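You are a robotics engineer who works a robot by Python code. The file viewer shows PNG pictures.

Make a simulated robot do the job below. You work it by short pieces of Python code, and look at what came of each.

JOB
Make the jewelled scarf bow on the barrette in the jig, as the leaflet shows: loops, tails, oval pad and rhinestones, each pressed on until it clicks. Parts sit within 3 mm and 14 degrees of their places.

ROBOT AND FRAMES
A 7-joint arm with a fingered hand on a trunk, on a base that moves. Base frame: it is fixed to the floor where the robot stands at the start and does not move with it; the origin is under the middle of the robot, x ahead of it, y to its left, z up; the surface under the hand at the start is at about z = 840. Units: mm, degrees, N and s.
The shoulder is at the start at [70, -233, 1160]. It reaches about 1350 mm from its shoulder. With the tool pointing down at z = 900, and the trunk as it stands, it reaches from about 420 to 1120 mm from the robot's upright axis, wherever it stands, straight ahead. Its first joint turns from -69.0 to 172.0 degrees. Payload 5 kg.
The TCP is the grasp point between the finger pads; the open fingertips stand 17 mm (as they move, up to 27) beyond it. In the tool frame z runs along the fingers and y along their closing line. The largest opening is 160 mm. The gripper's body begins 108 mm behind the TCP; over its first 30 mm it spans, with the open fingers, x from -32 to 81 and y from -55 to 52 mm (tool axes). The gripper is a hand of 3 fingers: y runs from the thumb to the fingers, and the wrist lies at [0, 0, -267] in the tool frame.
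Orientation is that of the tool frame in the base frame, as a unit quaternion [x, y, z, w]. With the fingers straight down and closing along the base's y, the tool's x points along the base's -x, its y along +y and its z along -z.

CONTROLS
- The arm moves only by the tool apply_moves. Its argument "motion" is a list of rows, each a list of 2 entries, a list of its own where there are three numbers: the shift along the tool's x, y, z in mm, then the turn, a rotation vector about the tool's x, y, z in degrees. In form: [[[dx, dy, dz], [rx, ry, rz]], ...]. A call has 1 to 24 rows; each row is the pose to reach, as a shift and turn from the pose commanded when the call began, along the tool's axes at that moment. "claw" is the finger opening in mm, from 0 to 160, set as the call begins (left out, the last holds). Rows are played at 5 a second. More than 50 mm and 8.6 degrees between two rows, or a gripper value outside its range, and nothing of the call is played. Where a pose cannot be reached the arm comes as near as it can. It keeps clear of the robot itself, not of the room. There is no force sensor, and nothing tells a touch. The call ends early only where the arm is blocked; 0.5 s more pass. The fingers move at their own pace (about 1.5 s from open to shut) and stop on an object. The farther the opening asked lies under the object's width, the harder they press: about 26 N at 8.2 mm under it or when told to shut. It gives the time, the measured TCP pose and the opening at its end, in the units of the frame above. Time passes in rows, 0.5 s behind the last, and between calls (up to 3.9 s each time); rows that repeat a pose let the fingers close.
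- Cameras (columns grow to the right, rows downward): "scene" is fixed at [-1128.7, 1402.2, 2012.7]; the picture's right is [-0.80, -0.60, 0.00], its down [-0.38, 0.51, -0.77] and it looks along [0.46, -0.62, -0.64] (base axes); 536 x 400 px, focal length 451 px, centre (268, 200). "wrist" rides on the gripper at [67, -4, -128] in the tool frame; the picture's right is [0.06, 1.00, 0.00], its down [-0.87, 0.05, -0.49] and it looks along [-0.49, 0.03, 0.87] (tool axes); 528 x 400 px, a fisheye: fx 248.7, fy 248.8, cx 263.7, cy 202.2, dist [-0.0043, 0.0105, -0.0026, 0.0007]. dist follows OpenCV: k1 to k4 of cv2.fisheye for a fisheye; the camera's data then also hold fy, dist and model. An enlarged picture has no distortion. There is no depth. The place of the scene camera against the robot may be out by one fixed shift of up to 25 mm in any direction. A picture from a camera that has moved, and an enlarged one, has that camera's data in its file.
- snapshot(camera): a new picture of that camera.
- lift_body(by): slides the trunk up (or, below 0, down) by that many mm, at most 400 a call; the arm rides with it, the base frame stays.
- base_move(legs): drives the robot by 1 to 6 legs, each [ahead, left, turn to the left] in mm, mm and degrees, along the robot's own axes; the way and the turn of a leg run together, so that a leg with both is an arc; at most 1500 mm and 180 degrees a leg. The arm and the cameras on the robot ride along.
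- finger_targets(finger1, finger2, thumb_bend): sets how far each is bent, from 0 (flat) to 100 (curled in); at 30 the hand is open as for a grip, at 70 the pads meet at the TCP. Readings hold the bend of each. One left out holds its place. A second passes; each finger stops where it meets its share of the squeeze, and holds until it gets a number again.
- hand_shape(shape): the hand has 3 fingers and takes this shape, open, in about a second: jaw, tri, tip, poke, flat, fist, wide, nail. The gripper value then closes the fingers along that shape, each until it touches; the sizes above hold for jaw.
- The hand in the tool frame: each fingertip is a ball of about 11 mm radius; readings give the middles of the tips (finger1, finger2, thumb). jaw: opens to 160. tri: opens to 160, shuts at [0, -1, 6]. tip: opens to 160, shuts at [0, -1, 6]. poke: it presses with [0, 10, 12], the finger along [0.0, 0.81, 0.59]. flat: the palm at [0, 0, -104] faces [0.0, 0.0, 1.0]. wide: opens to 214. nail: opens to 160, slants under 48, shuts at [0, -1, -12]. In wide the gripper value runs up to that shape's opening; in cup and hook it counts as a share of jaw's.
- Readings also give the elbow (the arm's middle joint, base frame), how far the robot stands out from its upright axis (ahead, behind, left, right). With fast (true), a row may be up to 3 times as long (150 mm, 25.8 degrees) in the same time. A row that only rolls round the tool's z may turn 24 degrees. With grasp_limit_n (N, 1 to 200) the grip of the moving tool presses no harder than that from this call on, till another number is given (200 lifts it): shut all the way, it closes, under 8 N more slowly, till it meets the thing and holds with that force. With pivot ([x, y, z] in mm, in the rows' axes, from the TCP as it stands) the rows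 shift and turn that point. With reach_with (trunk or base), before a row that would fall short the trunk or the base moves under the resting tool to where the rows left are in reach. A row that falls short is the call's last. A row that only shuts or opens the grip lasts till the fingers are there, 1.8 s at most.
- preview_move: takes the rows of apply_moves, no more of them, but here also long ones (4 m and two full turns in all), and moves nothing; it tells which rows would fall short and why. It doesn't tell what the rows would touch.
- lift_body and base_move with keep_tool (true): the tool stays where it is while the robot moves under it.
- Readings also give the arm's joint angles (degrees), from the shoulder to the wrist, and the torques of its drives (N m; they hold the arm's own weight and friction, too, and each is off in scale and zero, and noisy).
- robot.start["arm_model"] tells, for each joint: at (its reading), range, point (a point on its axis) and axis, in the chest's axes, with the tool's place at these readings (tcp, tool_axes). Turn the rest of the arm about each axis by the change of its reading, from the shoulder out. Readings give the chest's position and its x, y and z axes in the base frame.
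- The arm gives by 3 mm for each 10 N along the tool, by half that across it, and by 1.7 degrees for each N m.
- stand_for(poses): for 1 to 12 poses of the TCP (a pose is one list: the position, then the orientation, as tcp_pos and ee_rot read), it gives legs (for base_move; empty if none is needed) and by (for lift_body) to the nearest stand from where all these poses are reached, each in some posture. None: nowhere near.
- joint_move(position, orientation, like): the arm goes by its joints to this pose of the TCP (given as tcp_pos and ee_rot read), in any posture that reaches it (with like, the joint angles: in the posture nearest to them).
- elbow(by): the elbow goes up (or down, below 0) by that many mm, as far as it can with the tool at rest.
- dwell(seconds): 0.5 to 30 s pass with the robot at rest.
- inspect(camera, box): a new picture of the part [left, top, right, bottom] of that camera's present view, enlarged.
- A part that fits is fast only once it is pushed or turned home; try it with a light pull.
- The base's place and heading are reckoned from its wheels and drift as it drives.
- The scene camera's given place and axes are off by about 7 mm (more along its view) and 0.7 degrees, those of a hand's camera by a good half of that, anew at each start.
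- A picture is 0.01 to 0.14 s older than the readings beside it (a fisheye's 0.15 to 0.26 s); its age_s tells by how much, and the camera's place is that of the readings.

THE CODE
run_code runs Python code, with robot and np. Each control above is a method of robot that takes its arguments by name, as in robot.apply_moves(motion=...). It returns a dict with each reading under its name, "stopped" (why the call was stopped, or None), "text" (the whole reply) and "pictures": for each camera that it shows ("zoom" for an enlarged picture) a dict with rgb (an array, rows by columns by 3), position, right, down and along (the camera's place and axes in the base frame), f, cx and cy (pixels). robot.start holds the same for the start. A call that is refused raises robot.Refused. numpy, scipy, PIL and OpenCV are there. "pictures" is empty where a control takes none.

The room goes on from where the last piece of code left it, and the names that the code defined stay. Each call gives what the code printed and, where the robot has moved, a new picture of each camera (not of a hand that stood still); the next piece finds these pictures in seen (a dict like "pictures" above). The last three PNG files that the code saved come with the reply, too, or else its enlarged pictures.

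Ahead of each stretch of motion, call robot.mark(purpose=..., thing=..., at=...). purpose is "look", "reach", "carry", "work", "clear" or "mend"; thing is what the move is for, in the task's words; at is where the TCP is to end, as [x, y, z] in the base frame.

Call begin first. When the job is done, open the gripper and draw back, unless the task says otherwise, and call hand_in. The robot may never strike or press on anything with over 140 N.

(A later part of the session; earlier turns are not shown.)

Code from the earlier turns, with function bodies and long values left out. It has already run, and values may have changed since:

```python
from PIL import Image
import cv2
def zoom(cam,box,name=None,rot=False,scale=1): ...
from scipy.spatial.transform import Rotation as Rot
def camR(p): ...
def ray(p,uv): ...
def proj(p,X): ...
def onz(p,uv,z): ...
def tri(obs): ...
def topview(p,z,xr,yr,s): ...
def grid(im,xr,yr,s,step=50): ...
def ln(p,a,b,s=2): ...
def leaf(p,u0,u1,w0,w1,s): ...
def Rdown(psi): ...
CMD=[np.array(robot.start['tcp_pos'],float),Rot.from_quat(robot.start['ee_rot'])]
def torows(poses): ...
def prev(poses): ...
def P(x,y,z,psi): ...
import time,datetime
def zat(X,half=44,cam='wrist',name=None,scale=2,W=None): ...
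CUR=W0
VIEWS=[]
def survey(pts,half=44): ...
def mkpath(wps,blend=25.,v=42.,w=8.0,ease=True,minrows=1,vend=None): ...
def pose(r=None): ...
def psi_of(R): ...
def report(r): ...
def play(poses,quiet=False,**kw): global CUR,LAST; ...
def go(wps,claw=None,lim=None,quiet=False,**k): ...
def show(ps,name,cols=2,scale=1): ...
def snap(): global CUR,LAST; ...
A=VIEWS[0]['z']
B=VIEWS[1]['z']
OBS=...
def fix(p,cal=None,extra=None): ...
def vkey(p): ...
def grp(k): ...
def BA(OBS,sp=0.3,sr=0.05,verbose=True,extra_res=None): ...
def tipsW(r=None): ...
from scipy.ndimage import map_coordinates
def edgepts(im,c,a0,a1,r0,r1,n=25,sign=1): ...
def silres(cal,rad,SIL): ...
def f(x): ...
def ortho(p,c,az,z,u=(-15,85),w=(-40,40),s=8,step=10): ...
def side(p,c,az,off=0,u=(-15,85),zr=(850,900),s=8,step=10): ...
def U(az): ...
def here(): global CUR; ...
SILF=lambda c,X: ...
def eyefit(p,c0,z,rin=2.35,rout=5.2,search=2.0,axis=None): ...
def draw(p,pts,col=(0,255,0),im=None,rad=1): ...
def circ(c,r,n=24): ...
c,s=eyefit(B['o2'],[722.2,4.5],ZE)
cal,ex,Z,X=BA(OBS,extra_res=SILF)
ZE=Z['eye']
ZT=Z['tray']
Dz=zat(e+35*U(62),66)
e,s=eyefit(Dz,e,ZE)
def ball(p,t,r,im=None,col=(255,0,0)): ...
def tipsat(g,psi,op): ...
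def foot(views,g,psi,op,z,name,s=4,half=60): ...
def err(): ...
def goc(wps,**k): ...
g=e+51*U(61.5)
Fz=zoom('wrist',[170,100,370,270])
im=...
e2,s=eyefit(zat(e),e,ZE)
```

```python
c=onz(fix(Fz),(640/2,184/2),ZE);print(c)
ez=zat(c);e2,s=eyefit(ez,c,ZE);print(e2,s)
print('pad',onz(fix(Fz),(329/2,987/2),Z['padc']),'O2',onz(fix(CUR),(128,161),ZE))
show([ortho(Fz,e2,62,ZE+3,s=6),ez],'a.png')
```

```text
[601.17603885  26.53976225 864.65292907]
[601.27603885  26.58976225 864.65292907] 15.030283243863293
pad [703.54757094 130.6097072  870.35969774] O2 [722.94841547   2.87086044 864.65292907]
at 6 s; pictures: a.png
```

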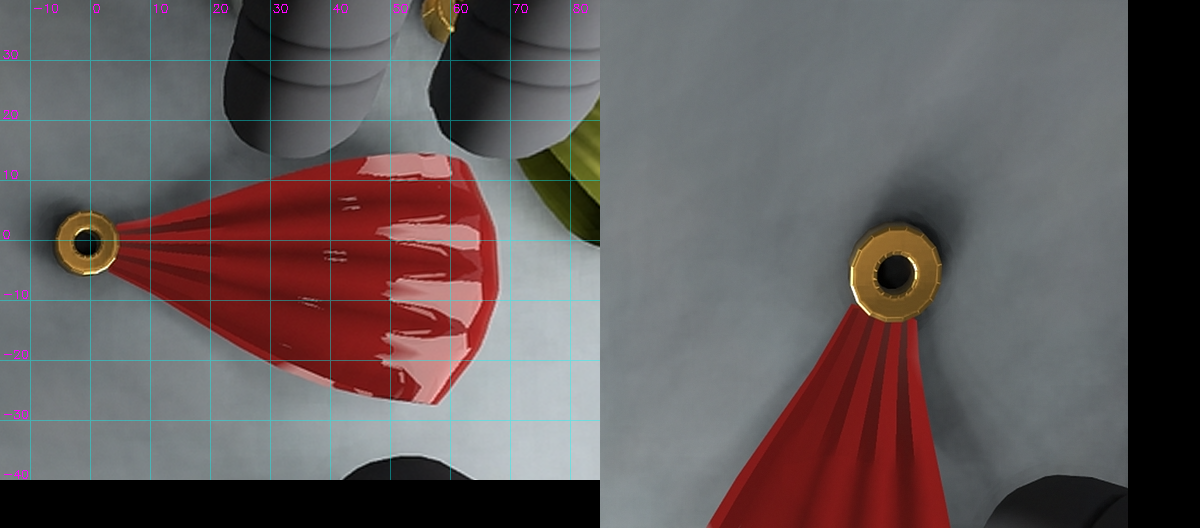

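```python
def findeye(c0,z,half=50,p=None,rng=14):
    p=p or zatc(np.r_[c0[:2],z],half)
    q=fix(p);s=4;xr=(c0[0]-rng-6,c0[0]+rng+6);yr=(c0[1]-rng-6,c0[1]+rng+6)
    im=topview(q,z,xr,yr,s).astype(np.float32);g=im[...,0]*0.6+im[...,1]*0.6-im[...,2]*0.5
    yy,xx=np.mgrid[-24:25,-24:25]/s;rr=np.hypot(xx,yy)
    T=np.where(rr<2.2,-1.,np.where((rr>2.6)&(rr<5.0),0.3,np.where((rr>5.4)&(rr<6),-0.3,0))).astype(np.float32)
    m=cv2.matchTemplate(g,T,cv2.TM_CCOEFF_NORMED);i,j=np.unravel_index(np.argmax(m),m.shape)
    c=np.array([xr[1]-(i+24)/s,yr[1]-(j+24)/s,z]);c,sc=eyefit(p,c,z,search=0.75)
    return c,sc,p
def zatc(X,half=44,**k): return zat(X,half,W=fix(CUR),**k)
r=robot.dwell(seconds=0.6);LAST=r;report(r);here()
e3,s,p=findeye(e2,ZE);print(e3,s)
Fz=zoom('wrist',[190,90,370,240])
show([ortho(Fz,e3,55.5,ZE+3,s=6)],'a.png')
```

```text
t 6.2 tcp [630.9  59.5 896.8] psi -118.4 err [-1.2  2.8  2.3] rot err [ 0.    0.   -0.09] w 42.8 stop None
  tips [[14.7, 31.6, 7.5], [-15.3, 31.7, 6.8], [-0.7, -33.8, 5.2]] bend [59.0, 59.0, 59.0]
  q [123.6, 12.1, -118.7, 115.1, -57.8, 21.0, 39.1] tq [43.71, 3.66, 14.45, -5.37, -0.06, 0.11, 0.26]
[601.37603885  26.53976225 864.65292907] 16.006229185168593
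at 6 s; pictures: scene, wrist, a.png
```

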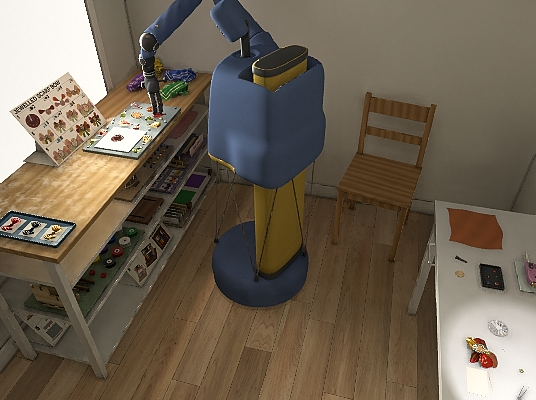

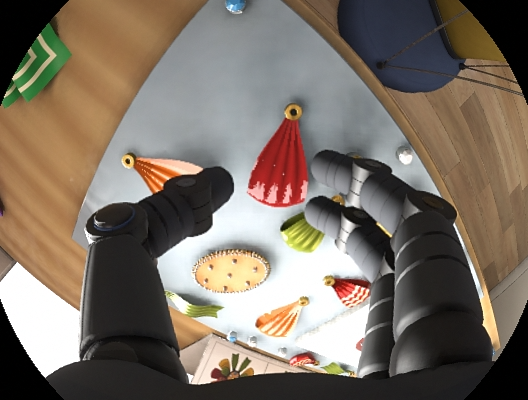

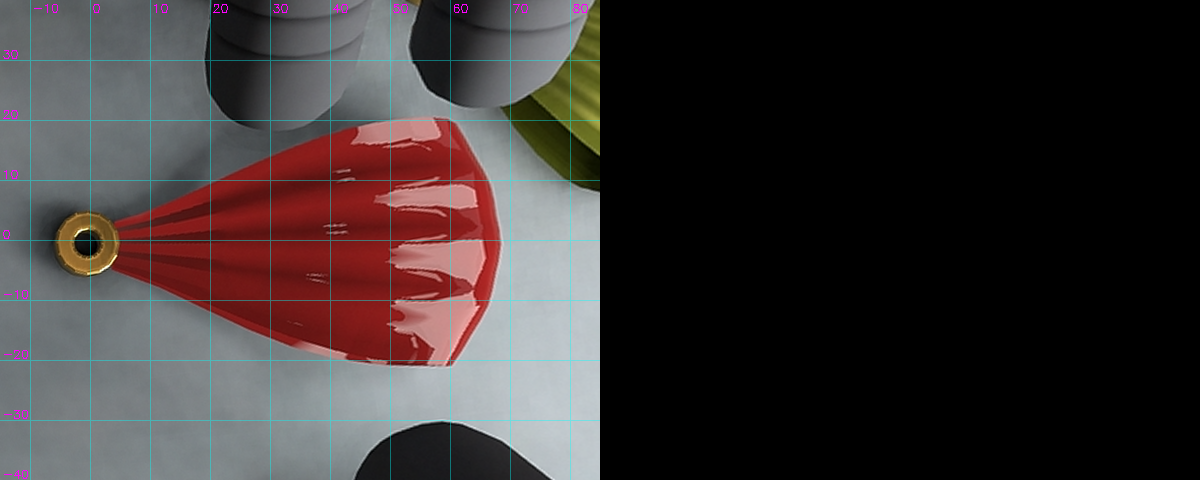

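```python
e=e3;dirn=55.2
g=e+46*U(dirn)-1.5*U(dirn+90);psi=dirn+180+12
print(g,psi)
foot([Fz,VIEWS[1]['W']],g,psi,43,866,'b.png')
```

```text
[628.86058678  63.45655552 864.65292907] 247.2
at 6 s; pictures: b.png
```

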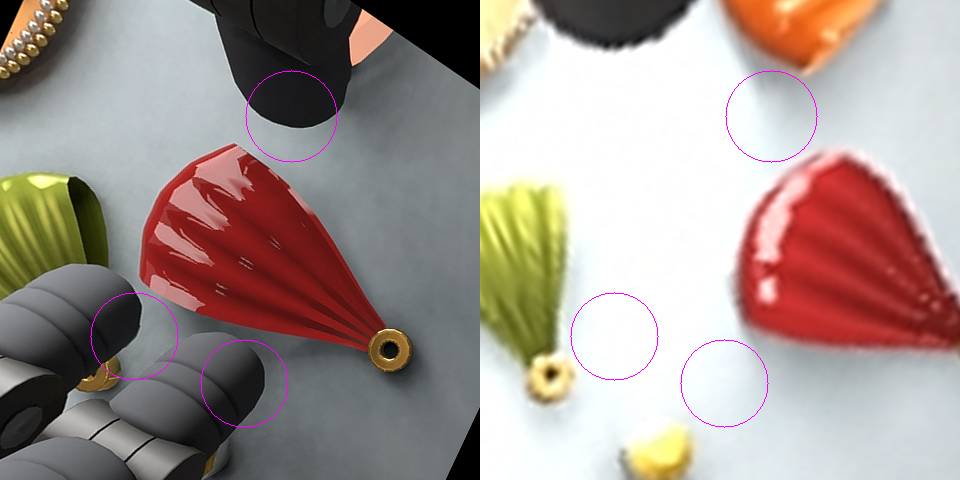

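```python
g=g+0.8*U(psi-90)
robot.mark(purpose='reach',thing='dark red loop',at=[float(g[0]),float(g[1]),878.5])
r=goc([P(g[0],g[1],892,psi),P(g[0],g[1],878.5,psi)],v=8,w=4,blend=4)
here();F0=zoom('wrist',[190,90,370,270])
r=play([tuple(CMD)],claw=0,grasp_limit_n=12)
here();F1=zoom('wrist',[190,90,370,270])
show([F0,F1],'a.png')
```

```text
t 7.6 tcp [627.4  63.3 879.7] psi -112.8 err [-2.   2.3  3.5] rot err [-0.25 -0.03  0.04] w 42.8 stop None
  tips [[14.7, 31.6, 7.5], [-15.3, 31.7, 6.8], [-0.7, -33.8, 5.2]] bend [59.0, 59.0, 59.0]
  q [122.8, 11.3, -119.8, 115.3, -56.3, 19.8, 34.4] tq [43.89, 5.04, 13.99, -6.65, -0.2, 0.05, 0.17]
t 8.7 tcp [627.5  63.2 879.8] psi -112.8 err [-1.9  2.2  3.6] rot err [-0.25 -0.03  0.04] w 31.4 stop None
  tips [[14.5, 23.8, 6.5], [-15.2, 28.6, 6.8], [0.5, -28.1, 4.7]] bend [64.0, 61.0, 62.0]
  q [122.8, 11.3, -119.8, 115.3, -56.3, 19.9, 34.4] tq [44.11, 3.4, 13.22, -6.45, -0.25, 0.34, 0.06]
at 9 s; pictures: scene, wrist, a.png
```

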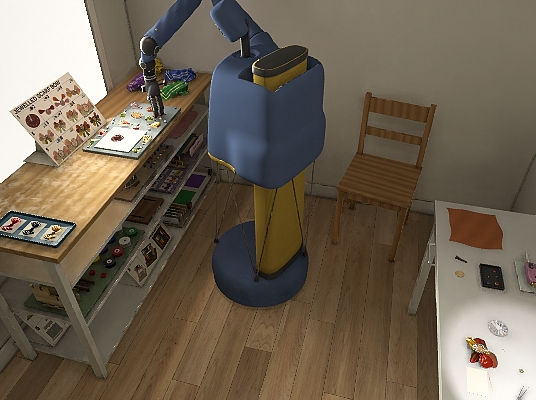

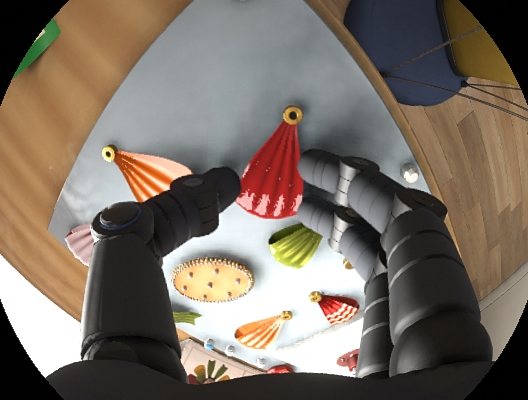

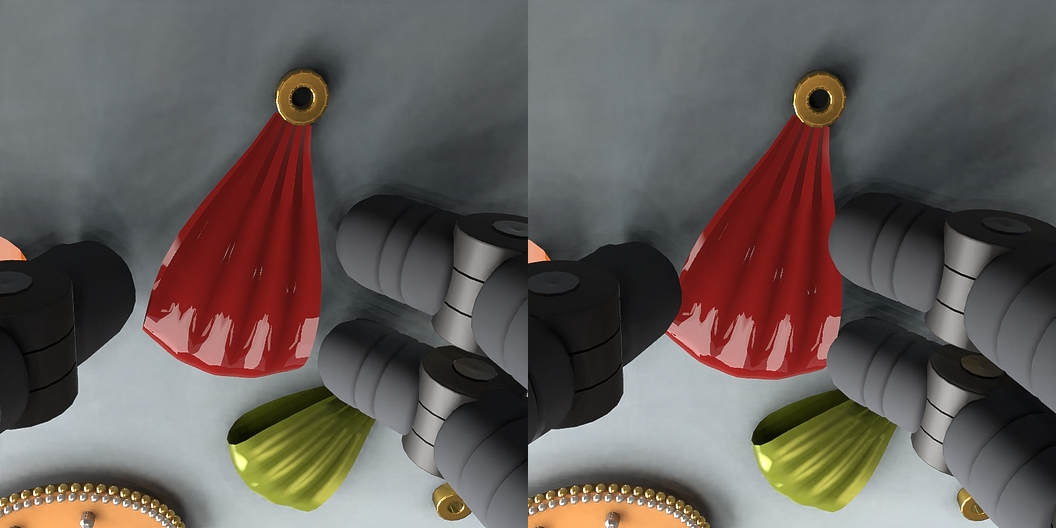

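```python
def toolpt(Xw):p,R=pose();return R.inv().apply(np.array(Xw)-p)
def world(t,ps=None):p,R=ps or pose();return p+R.apply(t)
e,s,p0=findeye(e,ZE);eT=toolpt(e);print(e,s,eT)
robot.mark(purpose='carry',thing='dark red loop',at=[560,408,890])
p,R=pose()
r=go([(CMD[0]+[0,0,30],CMD[1])],v=12)
here();F2=zoom('wrist',[190,90,370,270])
w=world(eT);e4,s,p1=findeye(w,w[2]);print(toolpt(e4),s)
show([F1,F2,p0,p1],'a.png')
```

```text
[602.17603885  26.08976225 864.65292907] 15.888151011124986 [44.03888492  8.86459381 15.16252298]
t 9.9 tcp [627.5  62.2 906.8] psi -112.8 err [-1.9  1.2  0.6] rot err [-0.25 -0.03  0.04] w 30.3 stop None
  tips [[14.9, 20.0, 5.1], [-15.2, 28.6, 6.8], [0.5, -25.4, 4.0]] bend [65.0, 61.0, 62.0]
  q [124.6, 12.0, -118.3, 115.2, -57.5, 22.3, 34.1] tq [43.45, 3.2, 14.94, -7.43, -0.31, 0.06, 0.0]
[40.96849117  9.56112768 15.16729209] 10.556014482997567
at 10 s; pictures: scene, wrist, a.png
```

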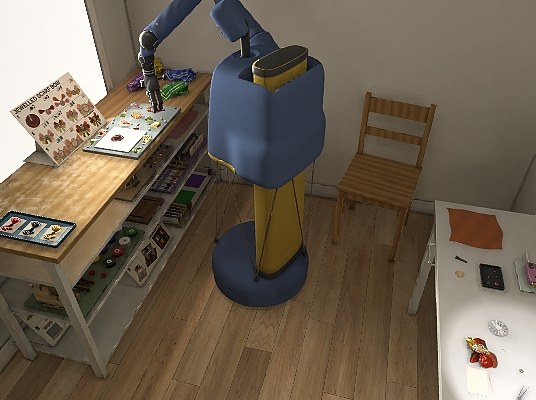

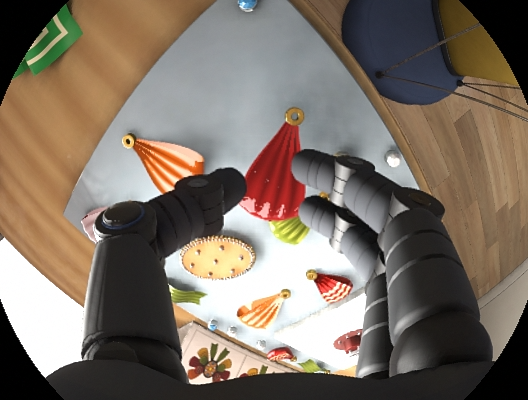

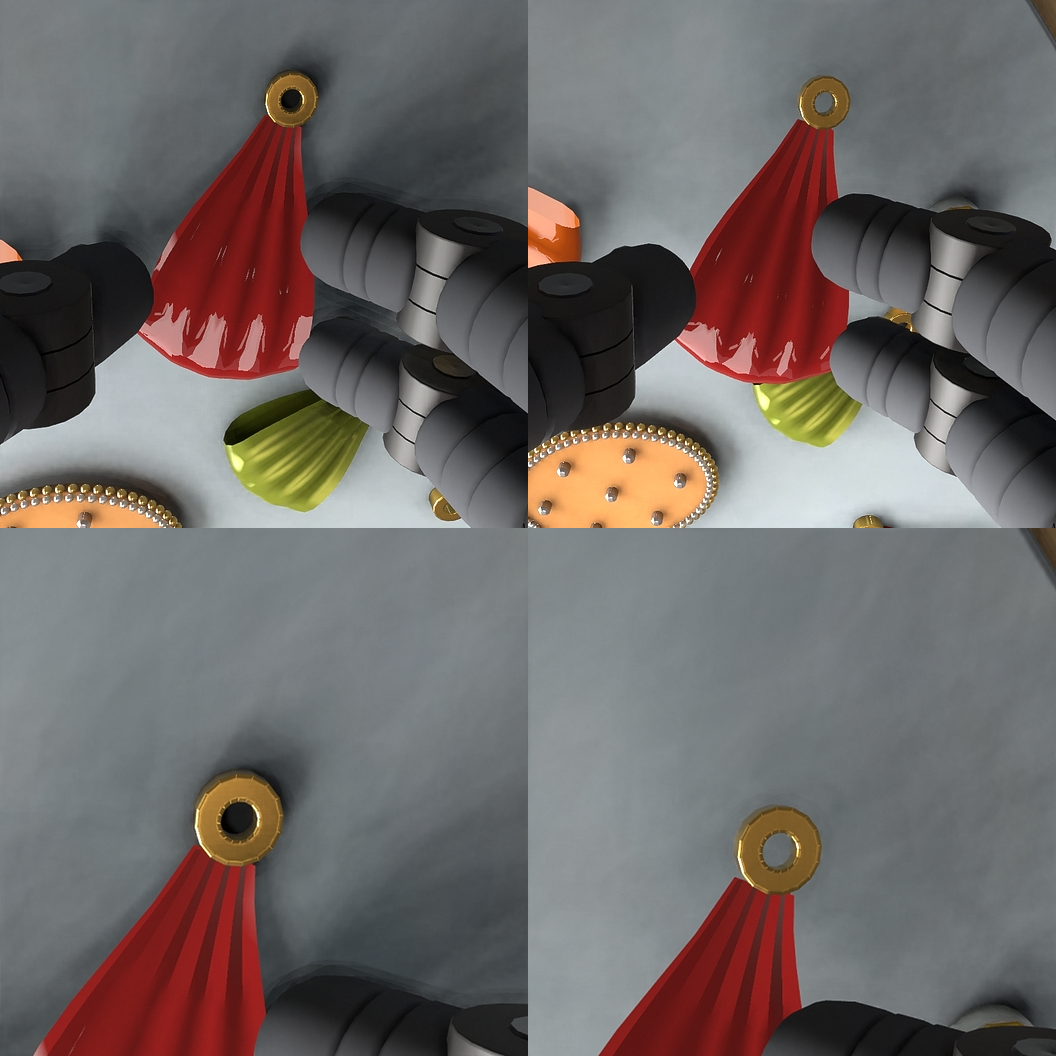

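```python
WL=lambda s:np.interp(s,[0,5,10,20,30,40,50,56,59],[2.5,3,5,9.7,14.3,18,20,20.4,20.2])
WS=lambda s:np.interp(s,[0,5,10,20,30,38,43],[2.5,3,5.5,10.5,14.7,16.3,16.3])
def wall(p,c,az,sg,wf,u=(-5,70),zr=(850,885),s=12):
    us=np.arange(u[0],u[1],1/s);ws=np.arange(zr[1],zr[0],-1/s);Uu,Wv=np.meshgrid(us,ws)
    Xx=np.r_[c[:2],0]+sg*wf(Uu.ravel())[:,None]*U(az+90)+Uu.ravel()[:,None]*U(az)+Wv.ravel()[:,None]*np.array([0,0,1])
    uv=proj(fix(p),Xx).reshape(*Uu.shape,2).astype(np.float32)
    im=cv2.remap(p['rgb'],uv[...,0],uv[...,1],cv2.INTER_CUBIC)
    im=np.clip(255*(im/255.)**0.7,0,255).astype(np.uint8)
    for x in np.arange(0,u[1],10):
        i=int(round((x-u[0])*s));cv2.line(im,(i,0),(i,im.shape[0]),(0,255,255),1);cv2.putText(im,'%d'%x,(i+2,12),0,0.4,(255,0,255),1)
    for y in np.arange(0,25,5):
        i=int(round((zr[1]-ZT-y)*s));cv2.line(im,(0,i),(im.shape[1],i),(0,255,255),1);cv2.putText(im,'%d'%y,(2,i-2),0,0.4,(255,0,255),1)
    return im
show([wall(A['y1'],X['eY1'],202,-1,WL),wall(B['p2'],X['eP2'],-69.5,-1,WS)],'a.png',cols=1)
def eyefit3(p,c0,tilt=True,rin=2.62,rout=4.72):
    # fits centre (3D) of the eyelet's flat top ring from its two edges, by ellipse fit
    q=fix(p);im=p['rgb'].astype(float)
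    return None
show([cv2.resize(p0['rgb'][220:360,170:310],(700,700),interpolation=cv2.INTER_CUBIC),cv2.resize(p1['rgb'][250:390,180:320],(700,700),interpolation=cv2.INTER_CUBIC)],'b.png')
print(p0['f'],p1['f'])
```

```text
1079.1 1062.2
at 10 s; pictures: a.png, b.png
```

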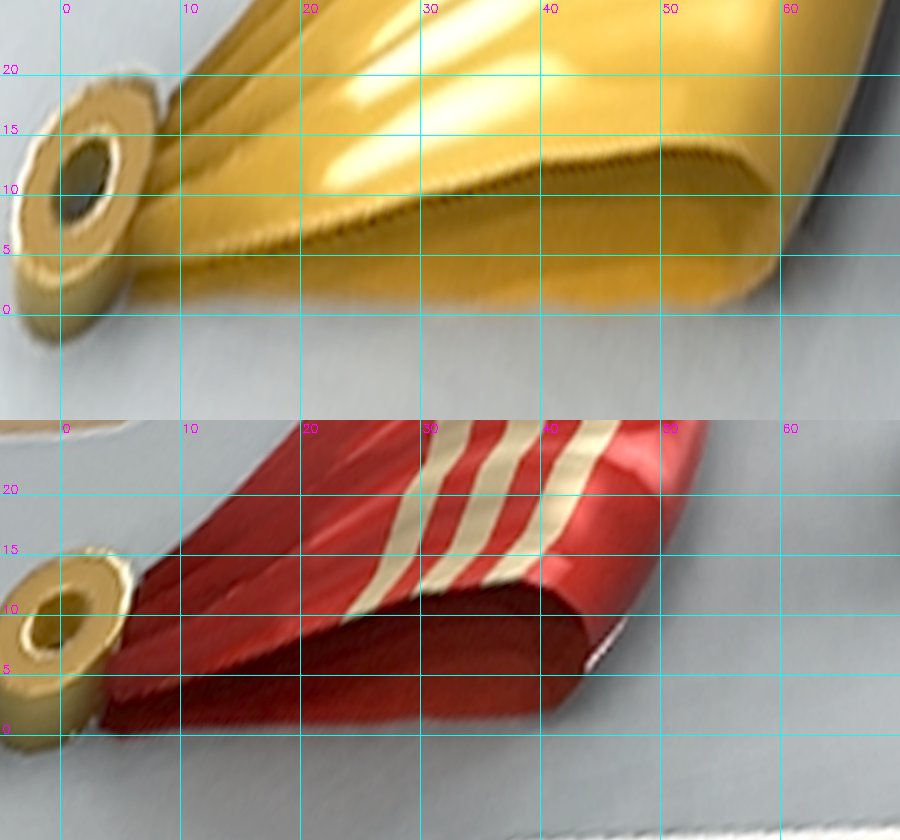

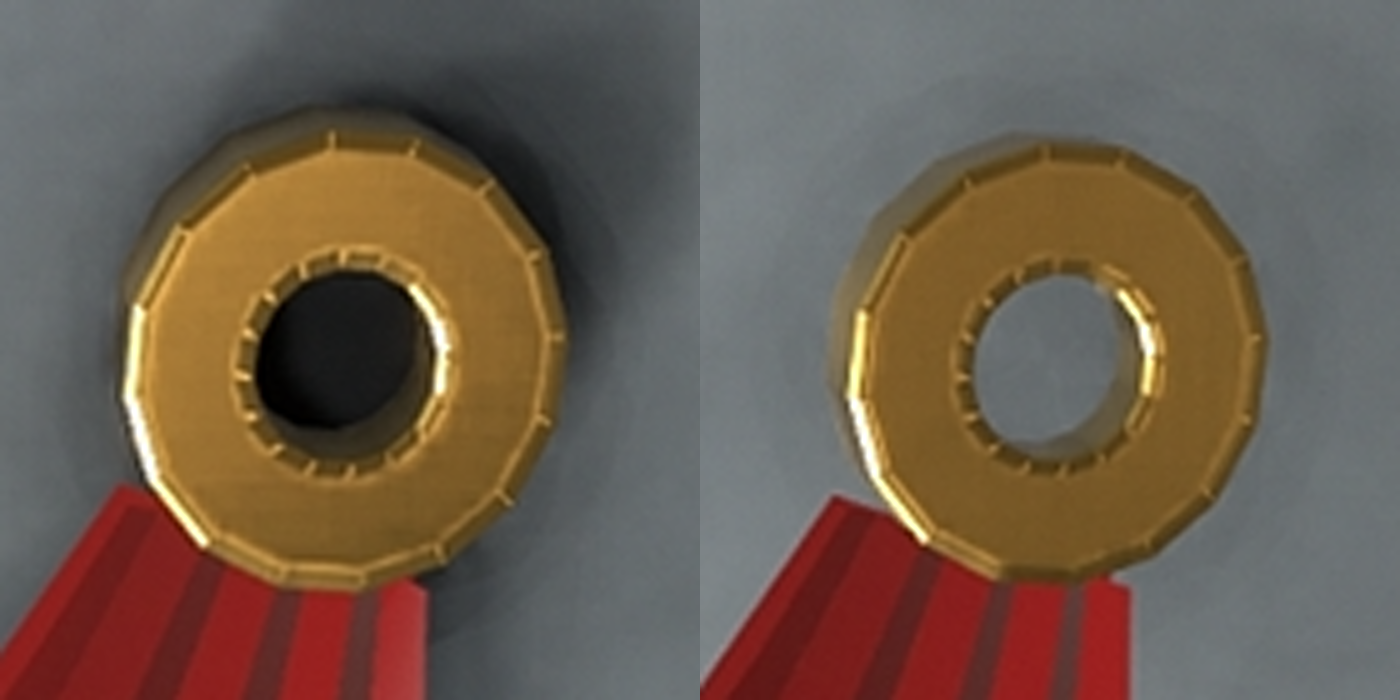

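```python
from scipy.optimize import minimize
EYE=dict(ro=5.2,rt=4.75,ri=2.3,rit=2.7,ch=0.4,h=6.0)
def eyepts(q,c,n,E=None):
    E=E or EYE
    a=np.linspace(0,2*np.pi,64,endpoint=False);Rr=Rot.align_vectors([n],[[0,0,1]])[0]
    cs=Rr.apply(np.c_[np.cos(a),np.sin(a),0*a]);v=q['position']-c;v/=np.linalg.norm(v)
    vt=v-n*(v@n);tv=np.linalg.norm(vt)/(v@n);vt/=max(np.linalg.norm(vt),1e-9);f=cs@vt
    out=[(c+cs*E['rt'],cs,0.5),(c+cs*E['rit'],cs,0.5),(c-n*E['ch']+cs*E['ro'],cs,1.),(c-n*E['ch']+cs*E['ri'],cs,1.)]
    m=f<-np.minimum(0.95,tv*E['h']/(2*E['ri'])+0.1)
    out.append(((c-n*(E['h']-E['ch'])+cs*E['ri'])[m],cs[m],1.5))
    m=f>0.3
    out.append(((c-n*(E['h']-E['ch'])+cs*E['ro'])[m],cs[m],0.7))
    return out
def eyescore(q,G,c,n,E=None,d=0.13):
    s=0
    for pts,cs,w in eyepts(q,c,n,E):
        if len(pts)==0:continue
        a=proj(q,pts+cs*d);b=proj(q,pts-cs*d)
        df=np.array([map_coordinates(g,[a[:,1],a[:,0]],order=1,mode='nearest')-map_coordinates(g,[b[:,1],b[:,0]],order=1,mode='nearest') for g in G])
        s+=w*np.sqrt(np.minimum(np.linalg.norm(df,axis=0),60)+1).sum()
    return s/64
def prepG(p,sig=0.6):return [cv2.GaussianBlur(p['rgb'][...,i].astype(np.float32),(0,0),sig) for i in range(3)]
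def eyeview(p,c,n,size=600,E=None):
    q=fix(p);u,v=proj(q,c)[0];h=int(np.linalg.norm(proj(q,c+[8,0,0])[0]-[u,v]))+4
    k=size/(2*h);M=np.array([[k,0,size/2-k*u],[0,k,size/2-k*v]])
    im=cv2.warpAffine(p['rgb'],M,(size,size),flags=cv2.INTER_CUBIC)
    for pts,cs,w in eyepts(q,c,n,E):
        if len(pts):
            for a,b in proj(q,pts[::2]):cv2.circle(im,(int(size/2+k*(a-u)),int(size/2+k*(b-v))),2,(0,255,0),-1)
    return im
q=fix(p0);G=prepG(p0);nz=np.array([0,0,1.])
def f(x):
    E=dict(EYE,ro=x[2],rt=x[3],ri=x[4],rit=x[5],h=x[6]);return -eyescore(q,G,np.r_[x[:2],ZE],nz,E)
x0=np.r_[e[:2],5.2,4.75,2.3,2.7,6]
s=minimize(f,x0,method='Nelder-Mead',options=dict(initial_simplex=np.vstack([x0,x0+np.diag([.1,.1,.1,.1,.1,.1,.5])]),xatol=0.005,fatol=1e-4,maxfev=2000));print(s.x,s.fun)
EYE.update(ro=s.x[2],rt=s.x[3],ri=s.x[4],rit=s.x[5],h=s.x[6]);e=np.r_[s.x[:2],ZE]
def eyepose(p,c0,n0=(0,0,1.),dz=(-2,0,2,4,6),tilts=((0,0),(6,0),(-6,0),(0,6),(0,-6))):
    q=fix(p);G=prepG(p);d=c0-q['position'];d/=np.linalg.norm(d);a=np.cross(d,[1,0,0]);a/=np.linalg.norm(a);b=np.cross(d,a)
    def un(x):return c0+a*x[0]+b*x[1]+d*x[2],Rot.from_rotvec(np.radians([x[3],x[4],0])).apply(n0)
    f=lambda x:-eyescore(q,G,*un(x))
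    st=sorted([(f(np.array([u,v,z,t[0],t[1]])),(u,v,z,t[0],t[1])) for z in dz for t in tilts for u in(-.2,0,.2) for v in(-.2,0,.2)])
    best=None
    for _,x0 in st[:4]:
        x0=np.array(x0,float)
        s=minimize(f,x0,method='Nelder-Mead',options=dict(initial_simplex=np.vstack([x0,x0+np.diag([.1,.1,1.5,3,3])]),xatol=0.01,fatol=1e-3,maxfev=500))
        if best is None or s.fun<best.fun:best=s
    c,n=un(best.x);return c,n,-best.fun
c_,n_,sc=eyepose(p0,e);print('on tray',c_,n_,sc)
c1,n1,sc=eyepose(p1,e4);print('held',toolpt(c1),pose()[1].inv().apply(n1),sc)
show([eyeview(p0,e,nz),eyeview(p1,c1,n1)],'a.png')
```

```text
[602.0863057   26.22912207   5.20992214   5.03361575   2.24916885
   2.50572894   5.54047104] -25.65879249572754
on tray [602.16496264  26.19014842 864.78863687] [ 0.04309456 -0.19414965  0.98002488] 28.261722564697266
held [41.49575032  9.60031245 12.81655642] [ 0.18473965 -0.08465497 -0.97913472] 26.392324447631836
at 10 s; pictures: a.png
```

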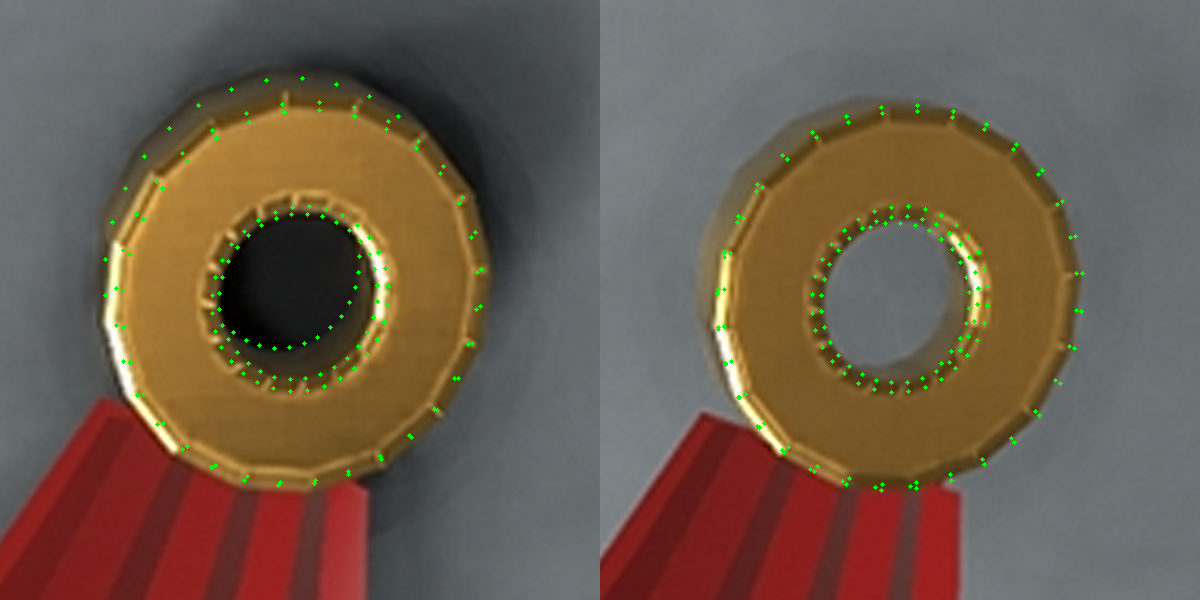

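```python
def polar(p,c,n=nz,r=(1,7),k=100):
    q=fix(p);Rr=Rot.align_vectors([n],[[0,0,1]])[0]
    a=np.linspace(0,2*np.pi,720,endpoint=False);rs=np.arange(r[0],r[1],1/k);Aa,Rs=np.meshgrid(a,rs)
    pts=c+Rr.apply(np.c_[(Rs*np.cos(Aa)).ravel(),(Rs*np.sin(Aa)).ravel(),np.zeros(Aa.size)])
    uv=proj(q,pts).reshape(*Aa.shape,2).astype(np.float32)
    im=cv2.remap(p['rgb'],uv[...,0],uv[...,1],cv2.INTER_CUBIC)
    for x in range(int(r[0]),int(r[1])):cv2.line(im,(0,int((x-r[0])*k)),(720,int((x-r[0])*k)),(0,255,255),1)
    return im
show([polar(p0,e),polar(p1,e4)],'a.png')
```

```text
at 10 s; pictures: a.png
```

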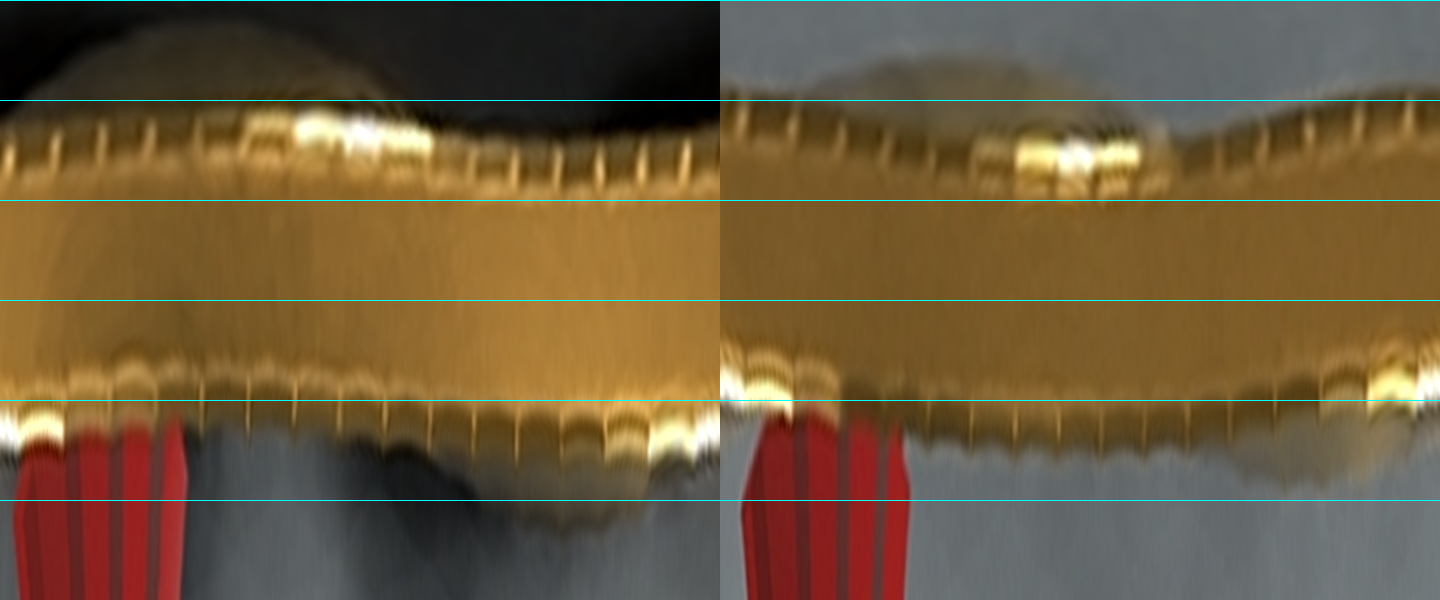

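```python
EYE=dict(ro=5.43,rt=4.98,ri=2.27,rit=2.70,ch=0.45,h=6.0)
def eyepts(q,c,n,E=None):
    E=E or EYE
    a=np.linspace(0,2*np.pi,64,endpoint=False);Rr=Rot.align_vectors([n],[[0,0,1]])[0]
    cs=Rr.apply(np.c_[np.cos(a),np.sin(a),0*a]);v=q['position']-c;v/=np.linalg.norm(v)
    vt=v-n*(v@n);tv=np.linalg.norm(vt)/(v@n);vt/=max(np.linalg.norm(vt),1e-9);vb=np.cross(n,vt)
    out=[(c+cs*E['rt'],cs,0.5),(c+cs*E['rit'],cs,0.5),(c-n*E['ch']+cs*E['ro'],cs,1.),(c-n*E['ch']+cs*E['ri'],cs,1.)]
    b=np.radians(np.linspace(-50,50,20));cb=np.cos(b)[:,None]*vt+np.sin(b)[:,None]*vb
    out.append((c-n*(E['h']-E['ch'])-cb*E['ri'],cb,0.5))
    out.append((c-n*(E['h']-E['ch'])+cb*E['ro'],cb,0.4))
    return out
def eyescore(q,G,c,n,E=None,d=0.1):
    s=0
    for k,(pts,cs,w) in enumerate(eyepts(q,c,n,E)):
        a=proj(q,pts+cs*d);b=proj(q,pts-cs*d)
        df=np.array([map_coordinates(g,[a[:,1],a[:,0]],order=1,mode='nearest')-map_coordinates(g,[b[:,1],b[:,0]],order=1,mode='nearest') for g in G])
        s+=w*np.sqrt(np.minimum(np.linalg.norm(df,axis=0),25)+1).mean()
    return s
def eyepose(p,c0,n0=(0,0,1.),dz=(-2,0,2,4,6),tl=1.0,maxt=8):
    q=fix(p);G=prepG(p,0.5);d=c0-q['position'];d/=np.linalg.norm(d);a=np.cross(d,[1,0,0]);a/=np.linalg.norm(a);b=np.cross(d,a)
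    def un(x):return c0+a*x[0]+b*x[1]+d*x[2],Rot.from_rotvec(np.radians([x[3],x[4],0])).apply(n0)
    f=lambda x:-eyescore(q,G,*un(x))+tl*max(0,np.hypot(x[3],x[4])-maxt)**2*0.05
    st=sorted([(f(np.array([u,v,z,0,0])),(u,v,z,0,0)) for z in dz for u in np.arange(-.4,.41,.1) for v in np.arange(-.4,.41,.1)])
    best=None
    for _,x0 in st[:2]:
      for t in((0,0),(4,0),(-4,0),(0,4),(0,-4)):
        x1=np.array(x0,float);x1[3:]=t
        s=minimize(f,x1,method='Nelder-Mead',options=dict(initial_simplex=np.vstack([x1,x1+np.diag([.06,.06,1.,2,2])]),xatol=0.02,fatol=2e-3,maxfev=250))
        if best is None or s.fun<best.fun:best=s
    c,n=un(best.x);return c,n,-best.fun
t=time.time()
c_,n_,sc=eyepose(p0,e);print('on tray',c_,n_,sc)
c1,n1,sc=eyepose(p1,e4);print('held',toolpt(c1),pose()[1].inv().apply(n1),sc,time.time()-t)
show([eyeview(p0,c_,n_),eyeview(p1,c1,n1)],'a.png')
```

```text
on tray [601.90888063  26.58306891 862.59602081] [-0.01041291 -0.03624671  0.99928862] 19.136926651000977
held [40.61925416 10.28048145 18.01909019] [ 0.09343393  0.02730741 -0.99525093] 19.121328353881836 11.64331841468811
at 10 s; pictures: a.png
```

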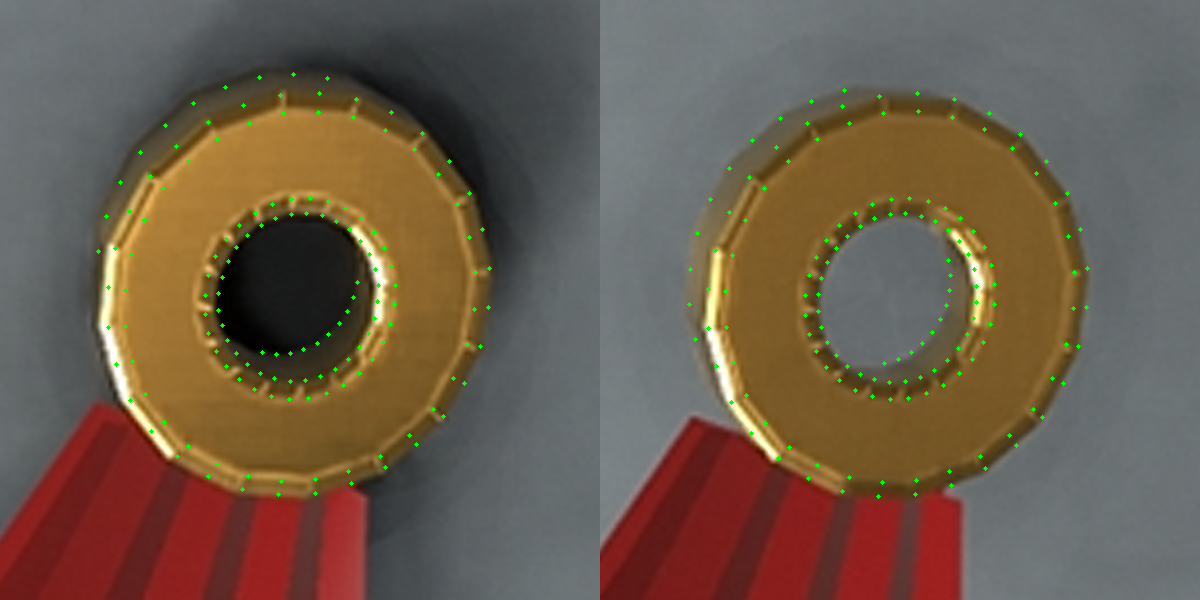

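```python
UP=22.6
def loopdir(p,ec,z,az0,kind,L=67):
    # direction of the loop from its colour mask, in the level plane at z
    im=ortho(p,ec,az0,z,u=(5,L+6),w=(-32,32),s=4,step=0)
    return im
eT=np.array([41.0,10.0,16.7])
show([ortho(F2,world(eT),55.2,world(eT)[2]+2,s=6)],'a.png')
dT=-12.5  # loop direction minus (psi-180)
def place_pose(peg,zc,dirn,eT,dT,tilt=None):
    R=Rdown(dirn+180-dT)
    if tilt is not None:R=tilt*R
    return (np.r_[peg[:2],zc]-R.apply(eT),R)
hp=place_pose(X['dL'],898,UP+90,eT,dT);print(hp[0],psi_of(hp[1]))
robot.mark(purpose='carry',thing='dark red loop',at=[float(hp[0][0]),float(hp[0][1]),888])
r=goc([(np.array([615,130,938.]),Rdown(260)),(hp[0]+[4,-30,20],Rdown(300)),hp],v=35,blend=40)
here();H1=zatc(X['c']*[1,1,0]+[0,0,880],66,name='b.png')
```

```text
[570.79775245 404.57067807 914.7       ] -54.900000000000006
t 13.4 tcp [571.8 406.4 915.3] psi -54.9 err [-0.9  3.   1.2] rot err [0.05 0.1  0.02] w 29.8 stop None
  tips [[15.3, 20.7, 5.0], [-15.2, 28.6, 6.8], [0.5, -25.4, 4.0]] bend [65.0, 61.0, 62.0]
  q [124.8, -21.0, -111.8, 87.2, -56.1, 33.5, -12.9] tq [39.37, 15.8, 12.15, -10.68, -0.17, 0.16, 0.07]
at 13 s; pictures: scene, wrist, a.png, b.png
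```

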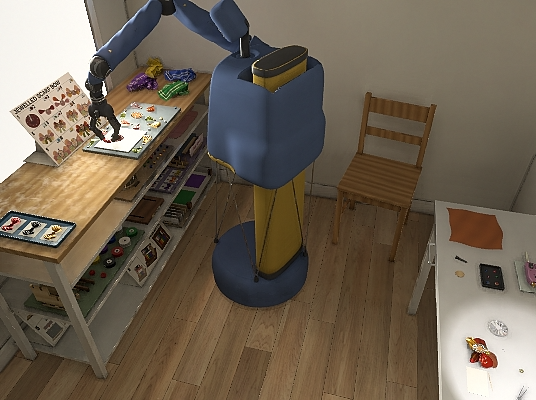

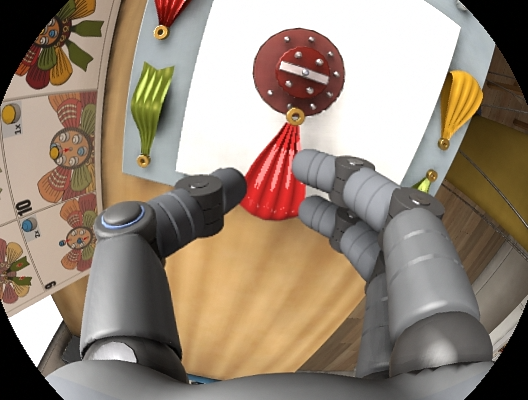

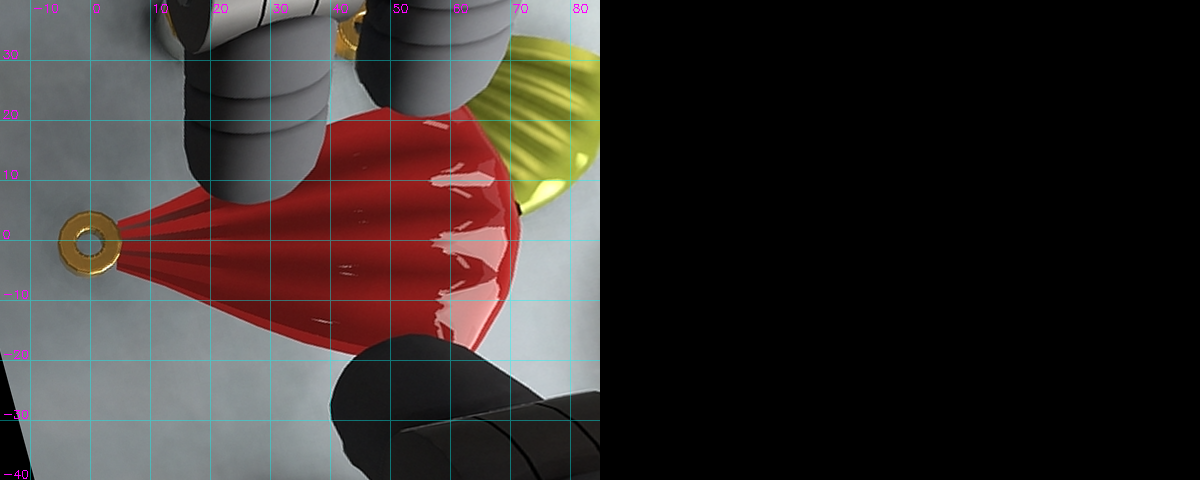

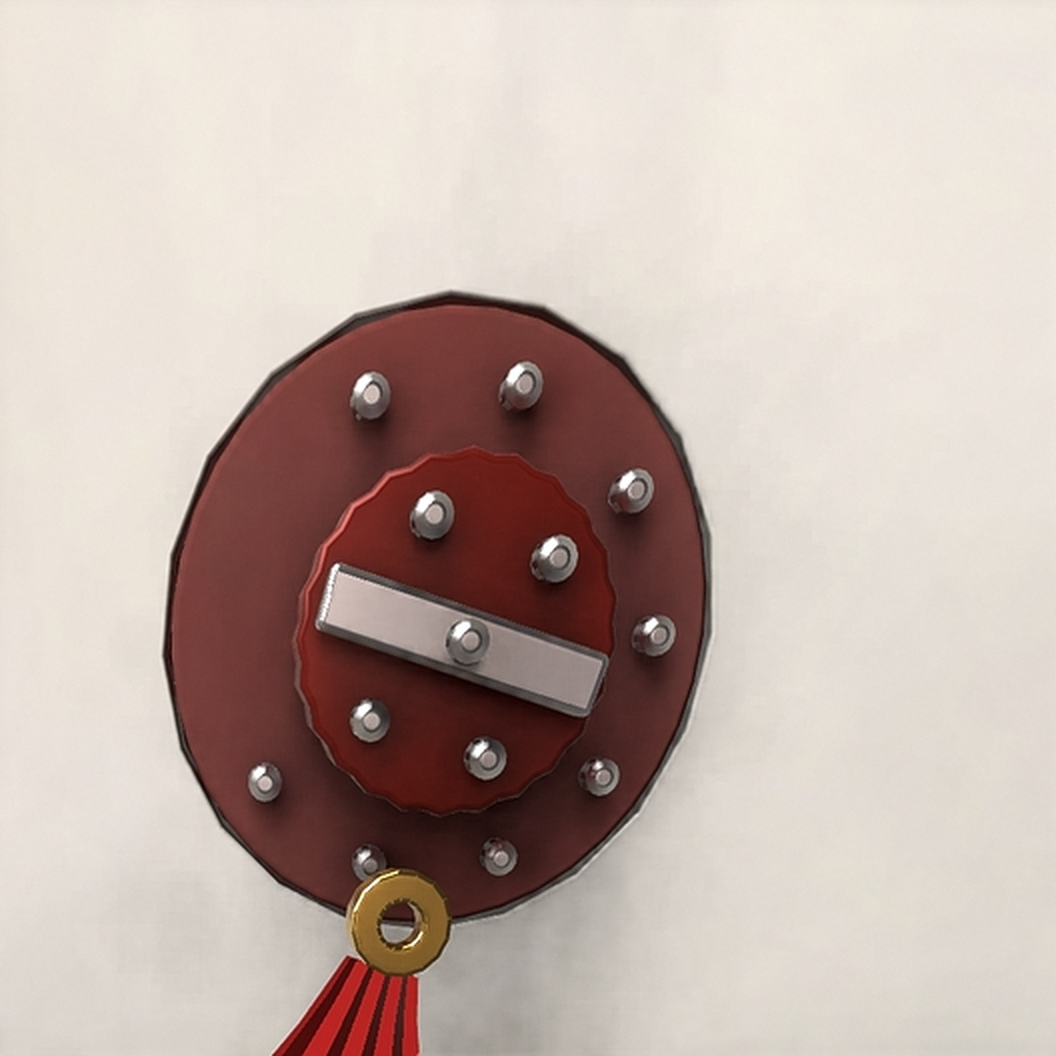

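```python
HP={'oR':(372,393),'dR':(525,383),'yR':(636,489),'tR':(657,635),'tL':(602,776),'yL':(500,858),'dL':(368,863),'oL':(264,782),'pR':(433,514),'gR':(560,557),'c':(469,642),'pL':(369,720),'gL':(487,759)}
def pegfit(p,c0,search=0.8,rt=0.8):
    q=fix(p);g=cv2.GaussianBlur(p['rgb'].astype(np.float32).mean(2),(0,0),0.5)
    a=np.linspace(0,2*np.pi,20,endpoint=False);cs=np.c_[np.cos(a),np.sin(a),0*a]
    def val(c,r):uv=proj(q,c+cs*r);return map_coordinates(g,[uv[:,1],uv[:,0]],order=1,mode='nearest')
    def sc(c):
        i=np.r_[val(c,rt*0.3),val(c,rt*0.65)];o=val(c,rt*1.2)
        return np.sqrt(np.clip(i.mean()-o,0,60)).mean()-0.15*i.std()
    c=np.array(c0,float)
    for rng,st in((search,0.15),(0.15,0.04)):
        cand=[c+[dx,dy,0] for dx in np.arange(-rng,rng+1e-6,st) for dy in np.arange(-rng,rng+1e-6,st)]
        s=[sc(k) for k in cand];c=cand[int(np.argmax(s))]
    return c,max(s)
def crop(p,uv,h=14,size=170,mark=True):
    k=size/(2*h);u,v=uv;M=np.array([[k,0,size/2-k*u],[0,k,size/2-k*v]])
    im=cv2.warpAffine(p['rgb'],M,(size,size),flags=cv2.INTER_CUBIC)
    if mark:cv2.circle(im,(size//2,size//2),2,(0,255,0),-1)
    return im
ims=[];NEW={}
for k,uv in HP.items():
    z=Z[grp(k)];o=[(p,u) for p,u in OBS.get(k,[])]+[(H1,(np.array(uv)-0.5)/2)];n=[]
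    for p,u in o:
        c,s=pegfit(p,onz(fix(p),u,z),0.9 if p is not H1 else 0.3);u2=proj(fix(p),c)[0];n.append((p,tuple(u2)));ims.append(crop(p,u2,12 if p is not H1 else 16))
    NEW[k]=n
show(ims,'a.png',cols=6)
```

```text
at 13 s; pictures: a.png
```

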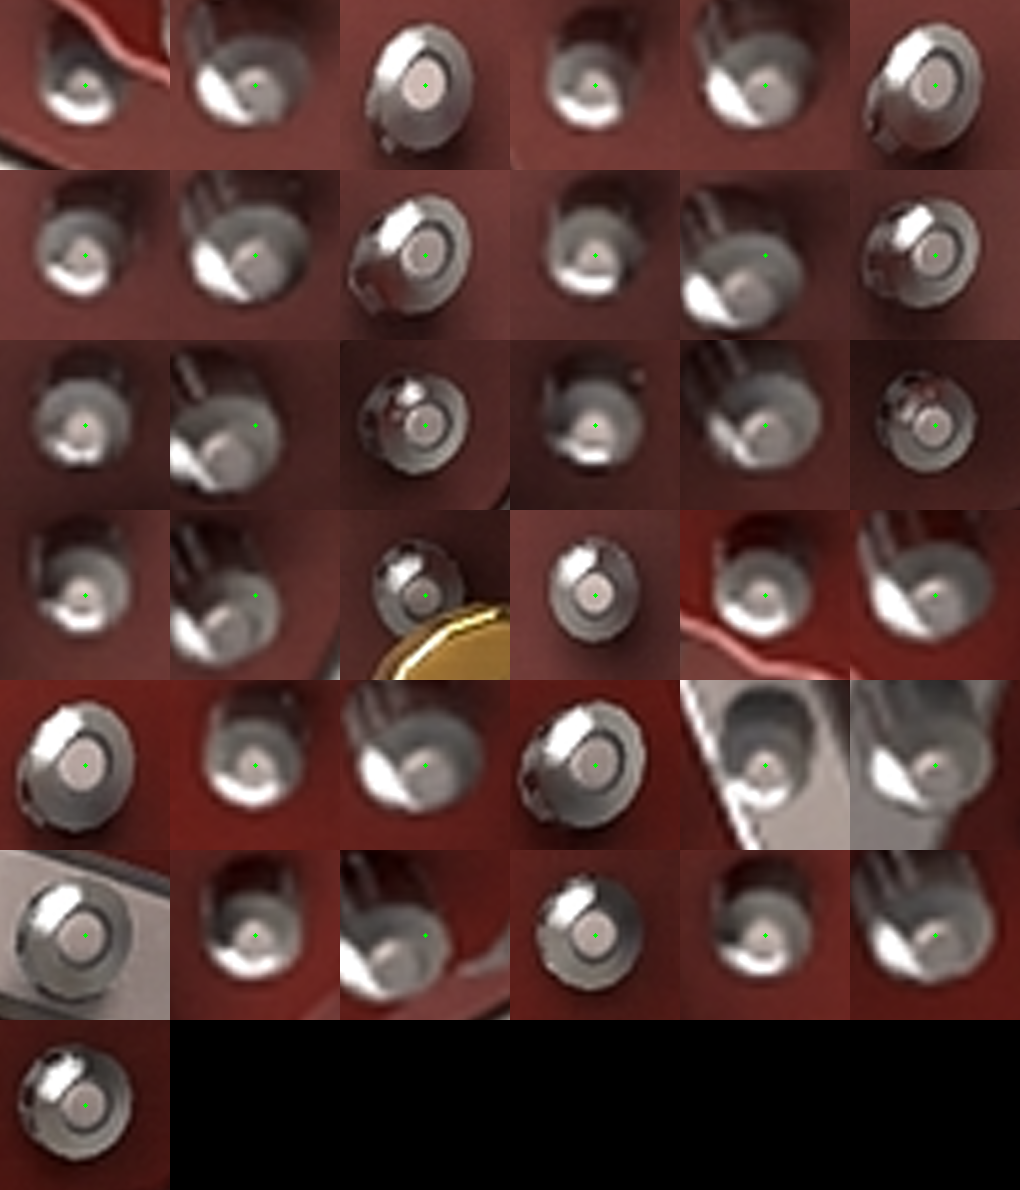

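```python
for k in('tR','tL','dL','pL'):NEW[k].pop(1)
NEW['dL'].pop()
for k in NEW:OBS[k]=NEW[k]
for k in('eT1','eP2','eY2','eG1'):
    c,s,p=findeye(X[k],ZE,half=40,rng=4);print(k,np.round(c-X[k],1),round(s,1))
    if s>8:OBS[k].append((p,tuple(proj(fix(p),c)[0])))
cal,ex,Z,X=BA(OBS,extra_res=SILF);CAL=cal.copy();ZE=Z['eye'];ZT=Z['tray']
HK=list(HP)
for k in HK:
    d=X[k]-X['c'];print(k,np.round(X[k],2),'r %.2f a %.1f'%(np.hypot(*d[:2]),np.degrees(np.arctan2(d[1],d[0]))), np.round(onz(fix(H1),(np.array(HP[k])-.5)/2,X[k][2])-X[k],2))
```

```text
eT1 [1.5 0.7 0. ] 14.3
eP2 [1.2 0.1 0. ] 16.8
eY2 [4.1 1.1 0. ] 5.0
eG1 [4.1 0.7 0. ] 4.9
cal [-0.19 -0.79  0.08 -2.93  0.25  3.59] sd [0.08 0.08 0.08 0.4  0.34 0.5 ] rms 0.2948943200018072
{'c': (np.float64(894.2), np.float64(0.7)), 'eye': (np.float64(864.0), np.float64(0.6)), 'jig': (np.float64(868.4), np.float64(0.8)), 'low': (np.float64(873.0), np.float64(0.6)), 'padc': (np.float64(869.8), np.float64(0.7)), 'tray': (np.float64(858.0), np.float64(0.8)), 'up': (np.float64(889.0), np.float64(0.6)), 'w1': (np.float64(867.5), np.float64(1.2))}
(np.float64(399.3), np.float64(352.4), np.float64(1262.7)) [ 0.03 -0.04  0.03  0.03  0.35  0.24]
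(np.float64(483.0), np.float64(181.7), np.float64(1161.1)) [-0.06  0.   -0.04  0.23 -0.77 -0.42]
(np.float64(598.9), np.float64(-15.0), np.float64(1053.7)) [ 0.02 -0.01  0.02  0.02  0.16  0.11]
(np.float64(612.3), np.float64(355.0), np.float64(1044.5)) [-0.02  0.01 -0.03 -0.3   0.02  0.01]
oR [617.76 331.11 873.02] r 24.52 a -29.4 [ 0.4  -0.06  0.  ]
dR [605.73 320.62 873.02] r 24.39 a -67.5 [ 0.42 -0.06  0.  ]
yR [589.78 319.75 873.02] r 24.33 a -105.8 [ 0.51 -0.04  0.  ]
tR [577.77 327.52 873.02] r 24.33 a -140.0 [0.57 0.11 0.  ]
tL [572.09 341.51 873.02] r 24.38 a -176.1 [0.56 0.02 0.  ]
yL [575.22 355.41 873.02] r 24.47 a 150.0 [0.56 0.14 0.  ]
dL [587.32 365.9  873.02] r 24.49 a 111.8 [0.73 0.06 0.  ]
oL [603.18 366.92 873.02] r 24.70 a 74.1 [ 0.56 -0.06  0.  ]
pR [606.13 337.01 888.99] r 11.50 a -32.3 [0.54 0.09 0.  ]
gR [593.9  332.08 888.99] r 11.37 a -102.7 [ 0.38 -0.17  0.  ]
c [596.41 343.17 894.25] r 0.00 a 0.0 [0.51 0.23 0.  ]
pL [599.   354.44 888.99] r 11.57 a 77.1 [0.68 0.13 0.  ]
gL [586.78 349.46 888.99] r 11.51 a 146.8 [0.55 0.1  0.  ]
at 13 s; pictures: 115_zoom.png, 116_zoom.png, 117_zoom.png
```

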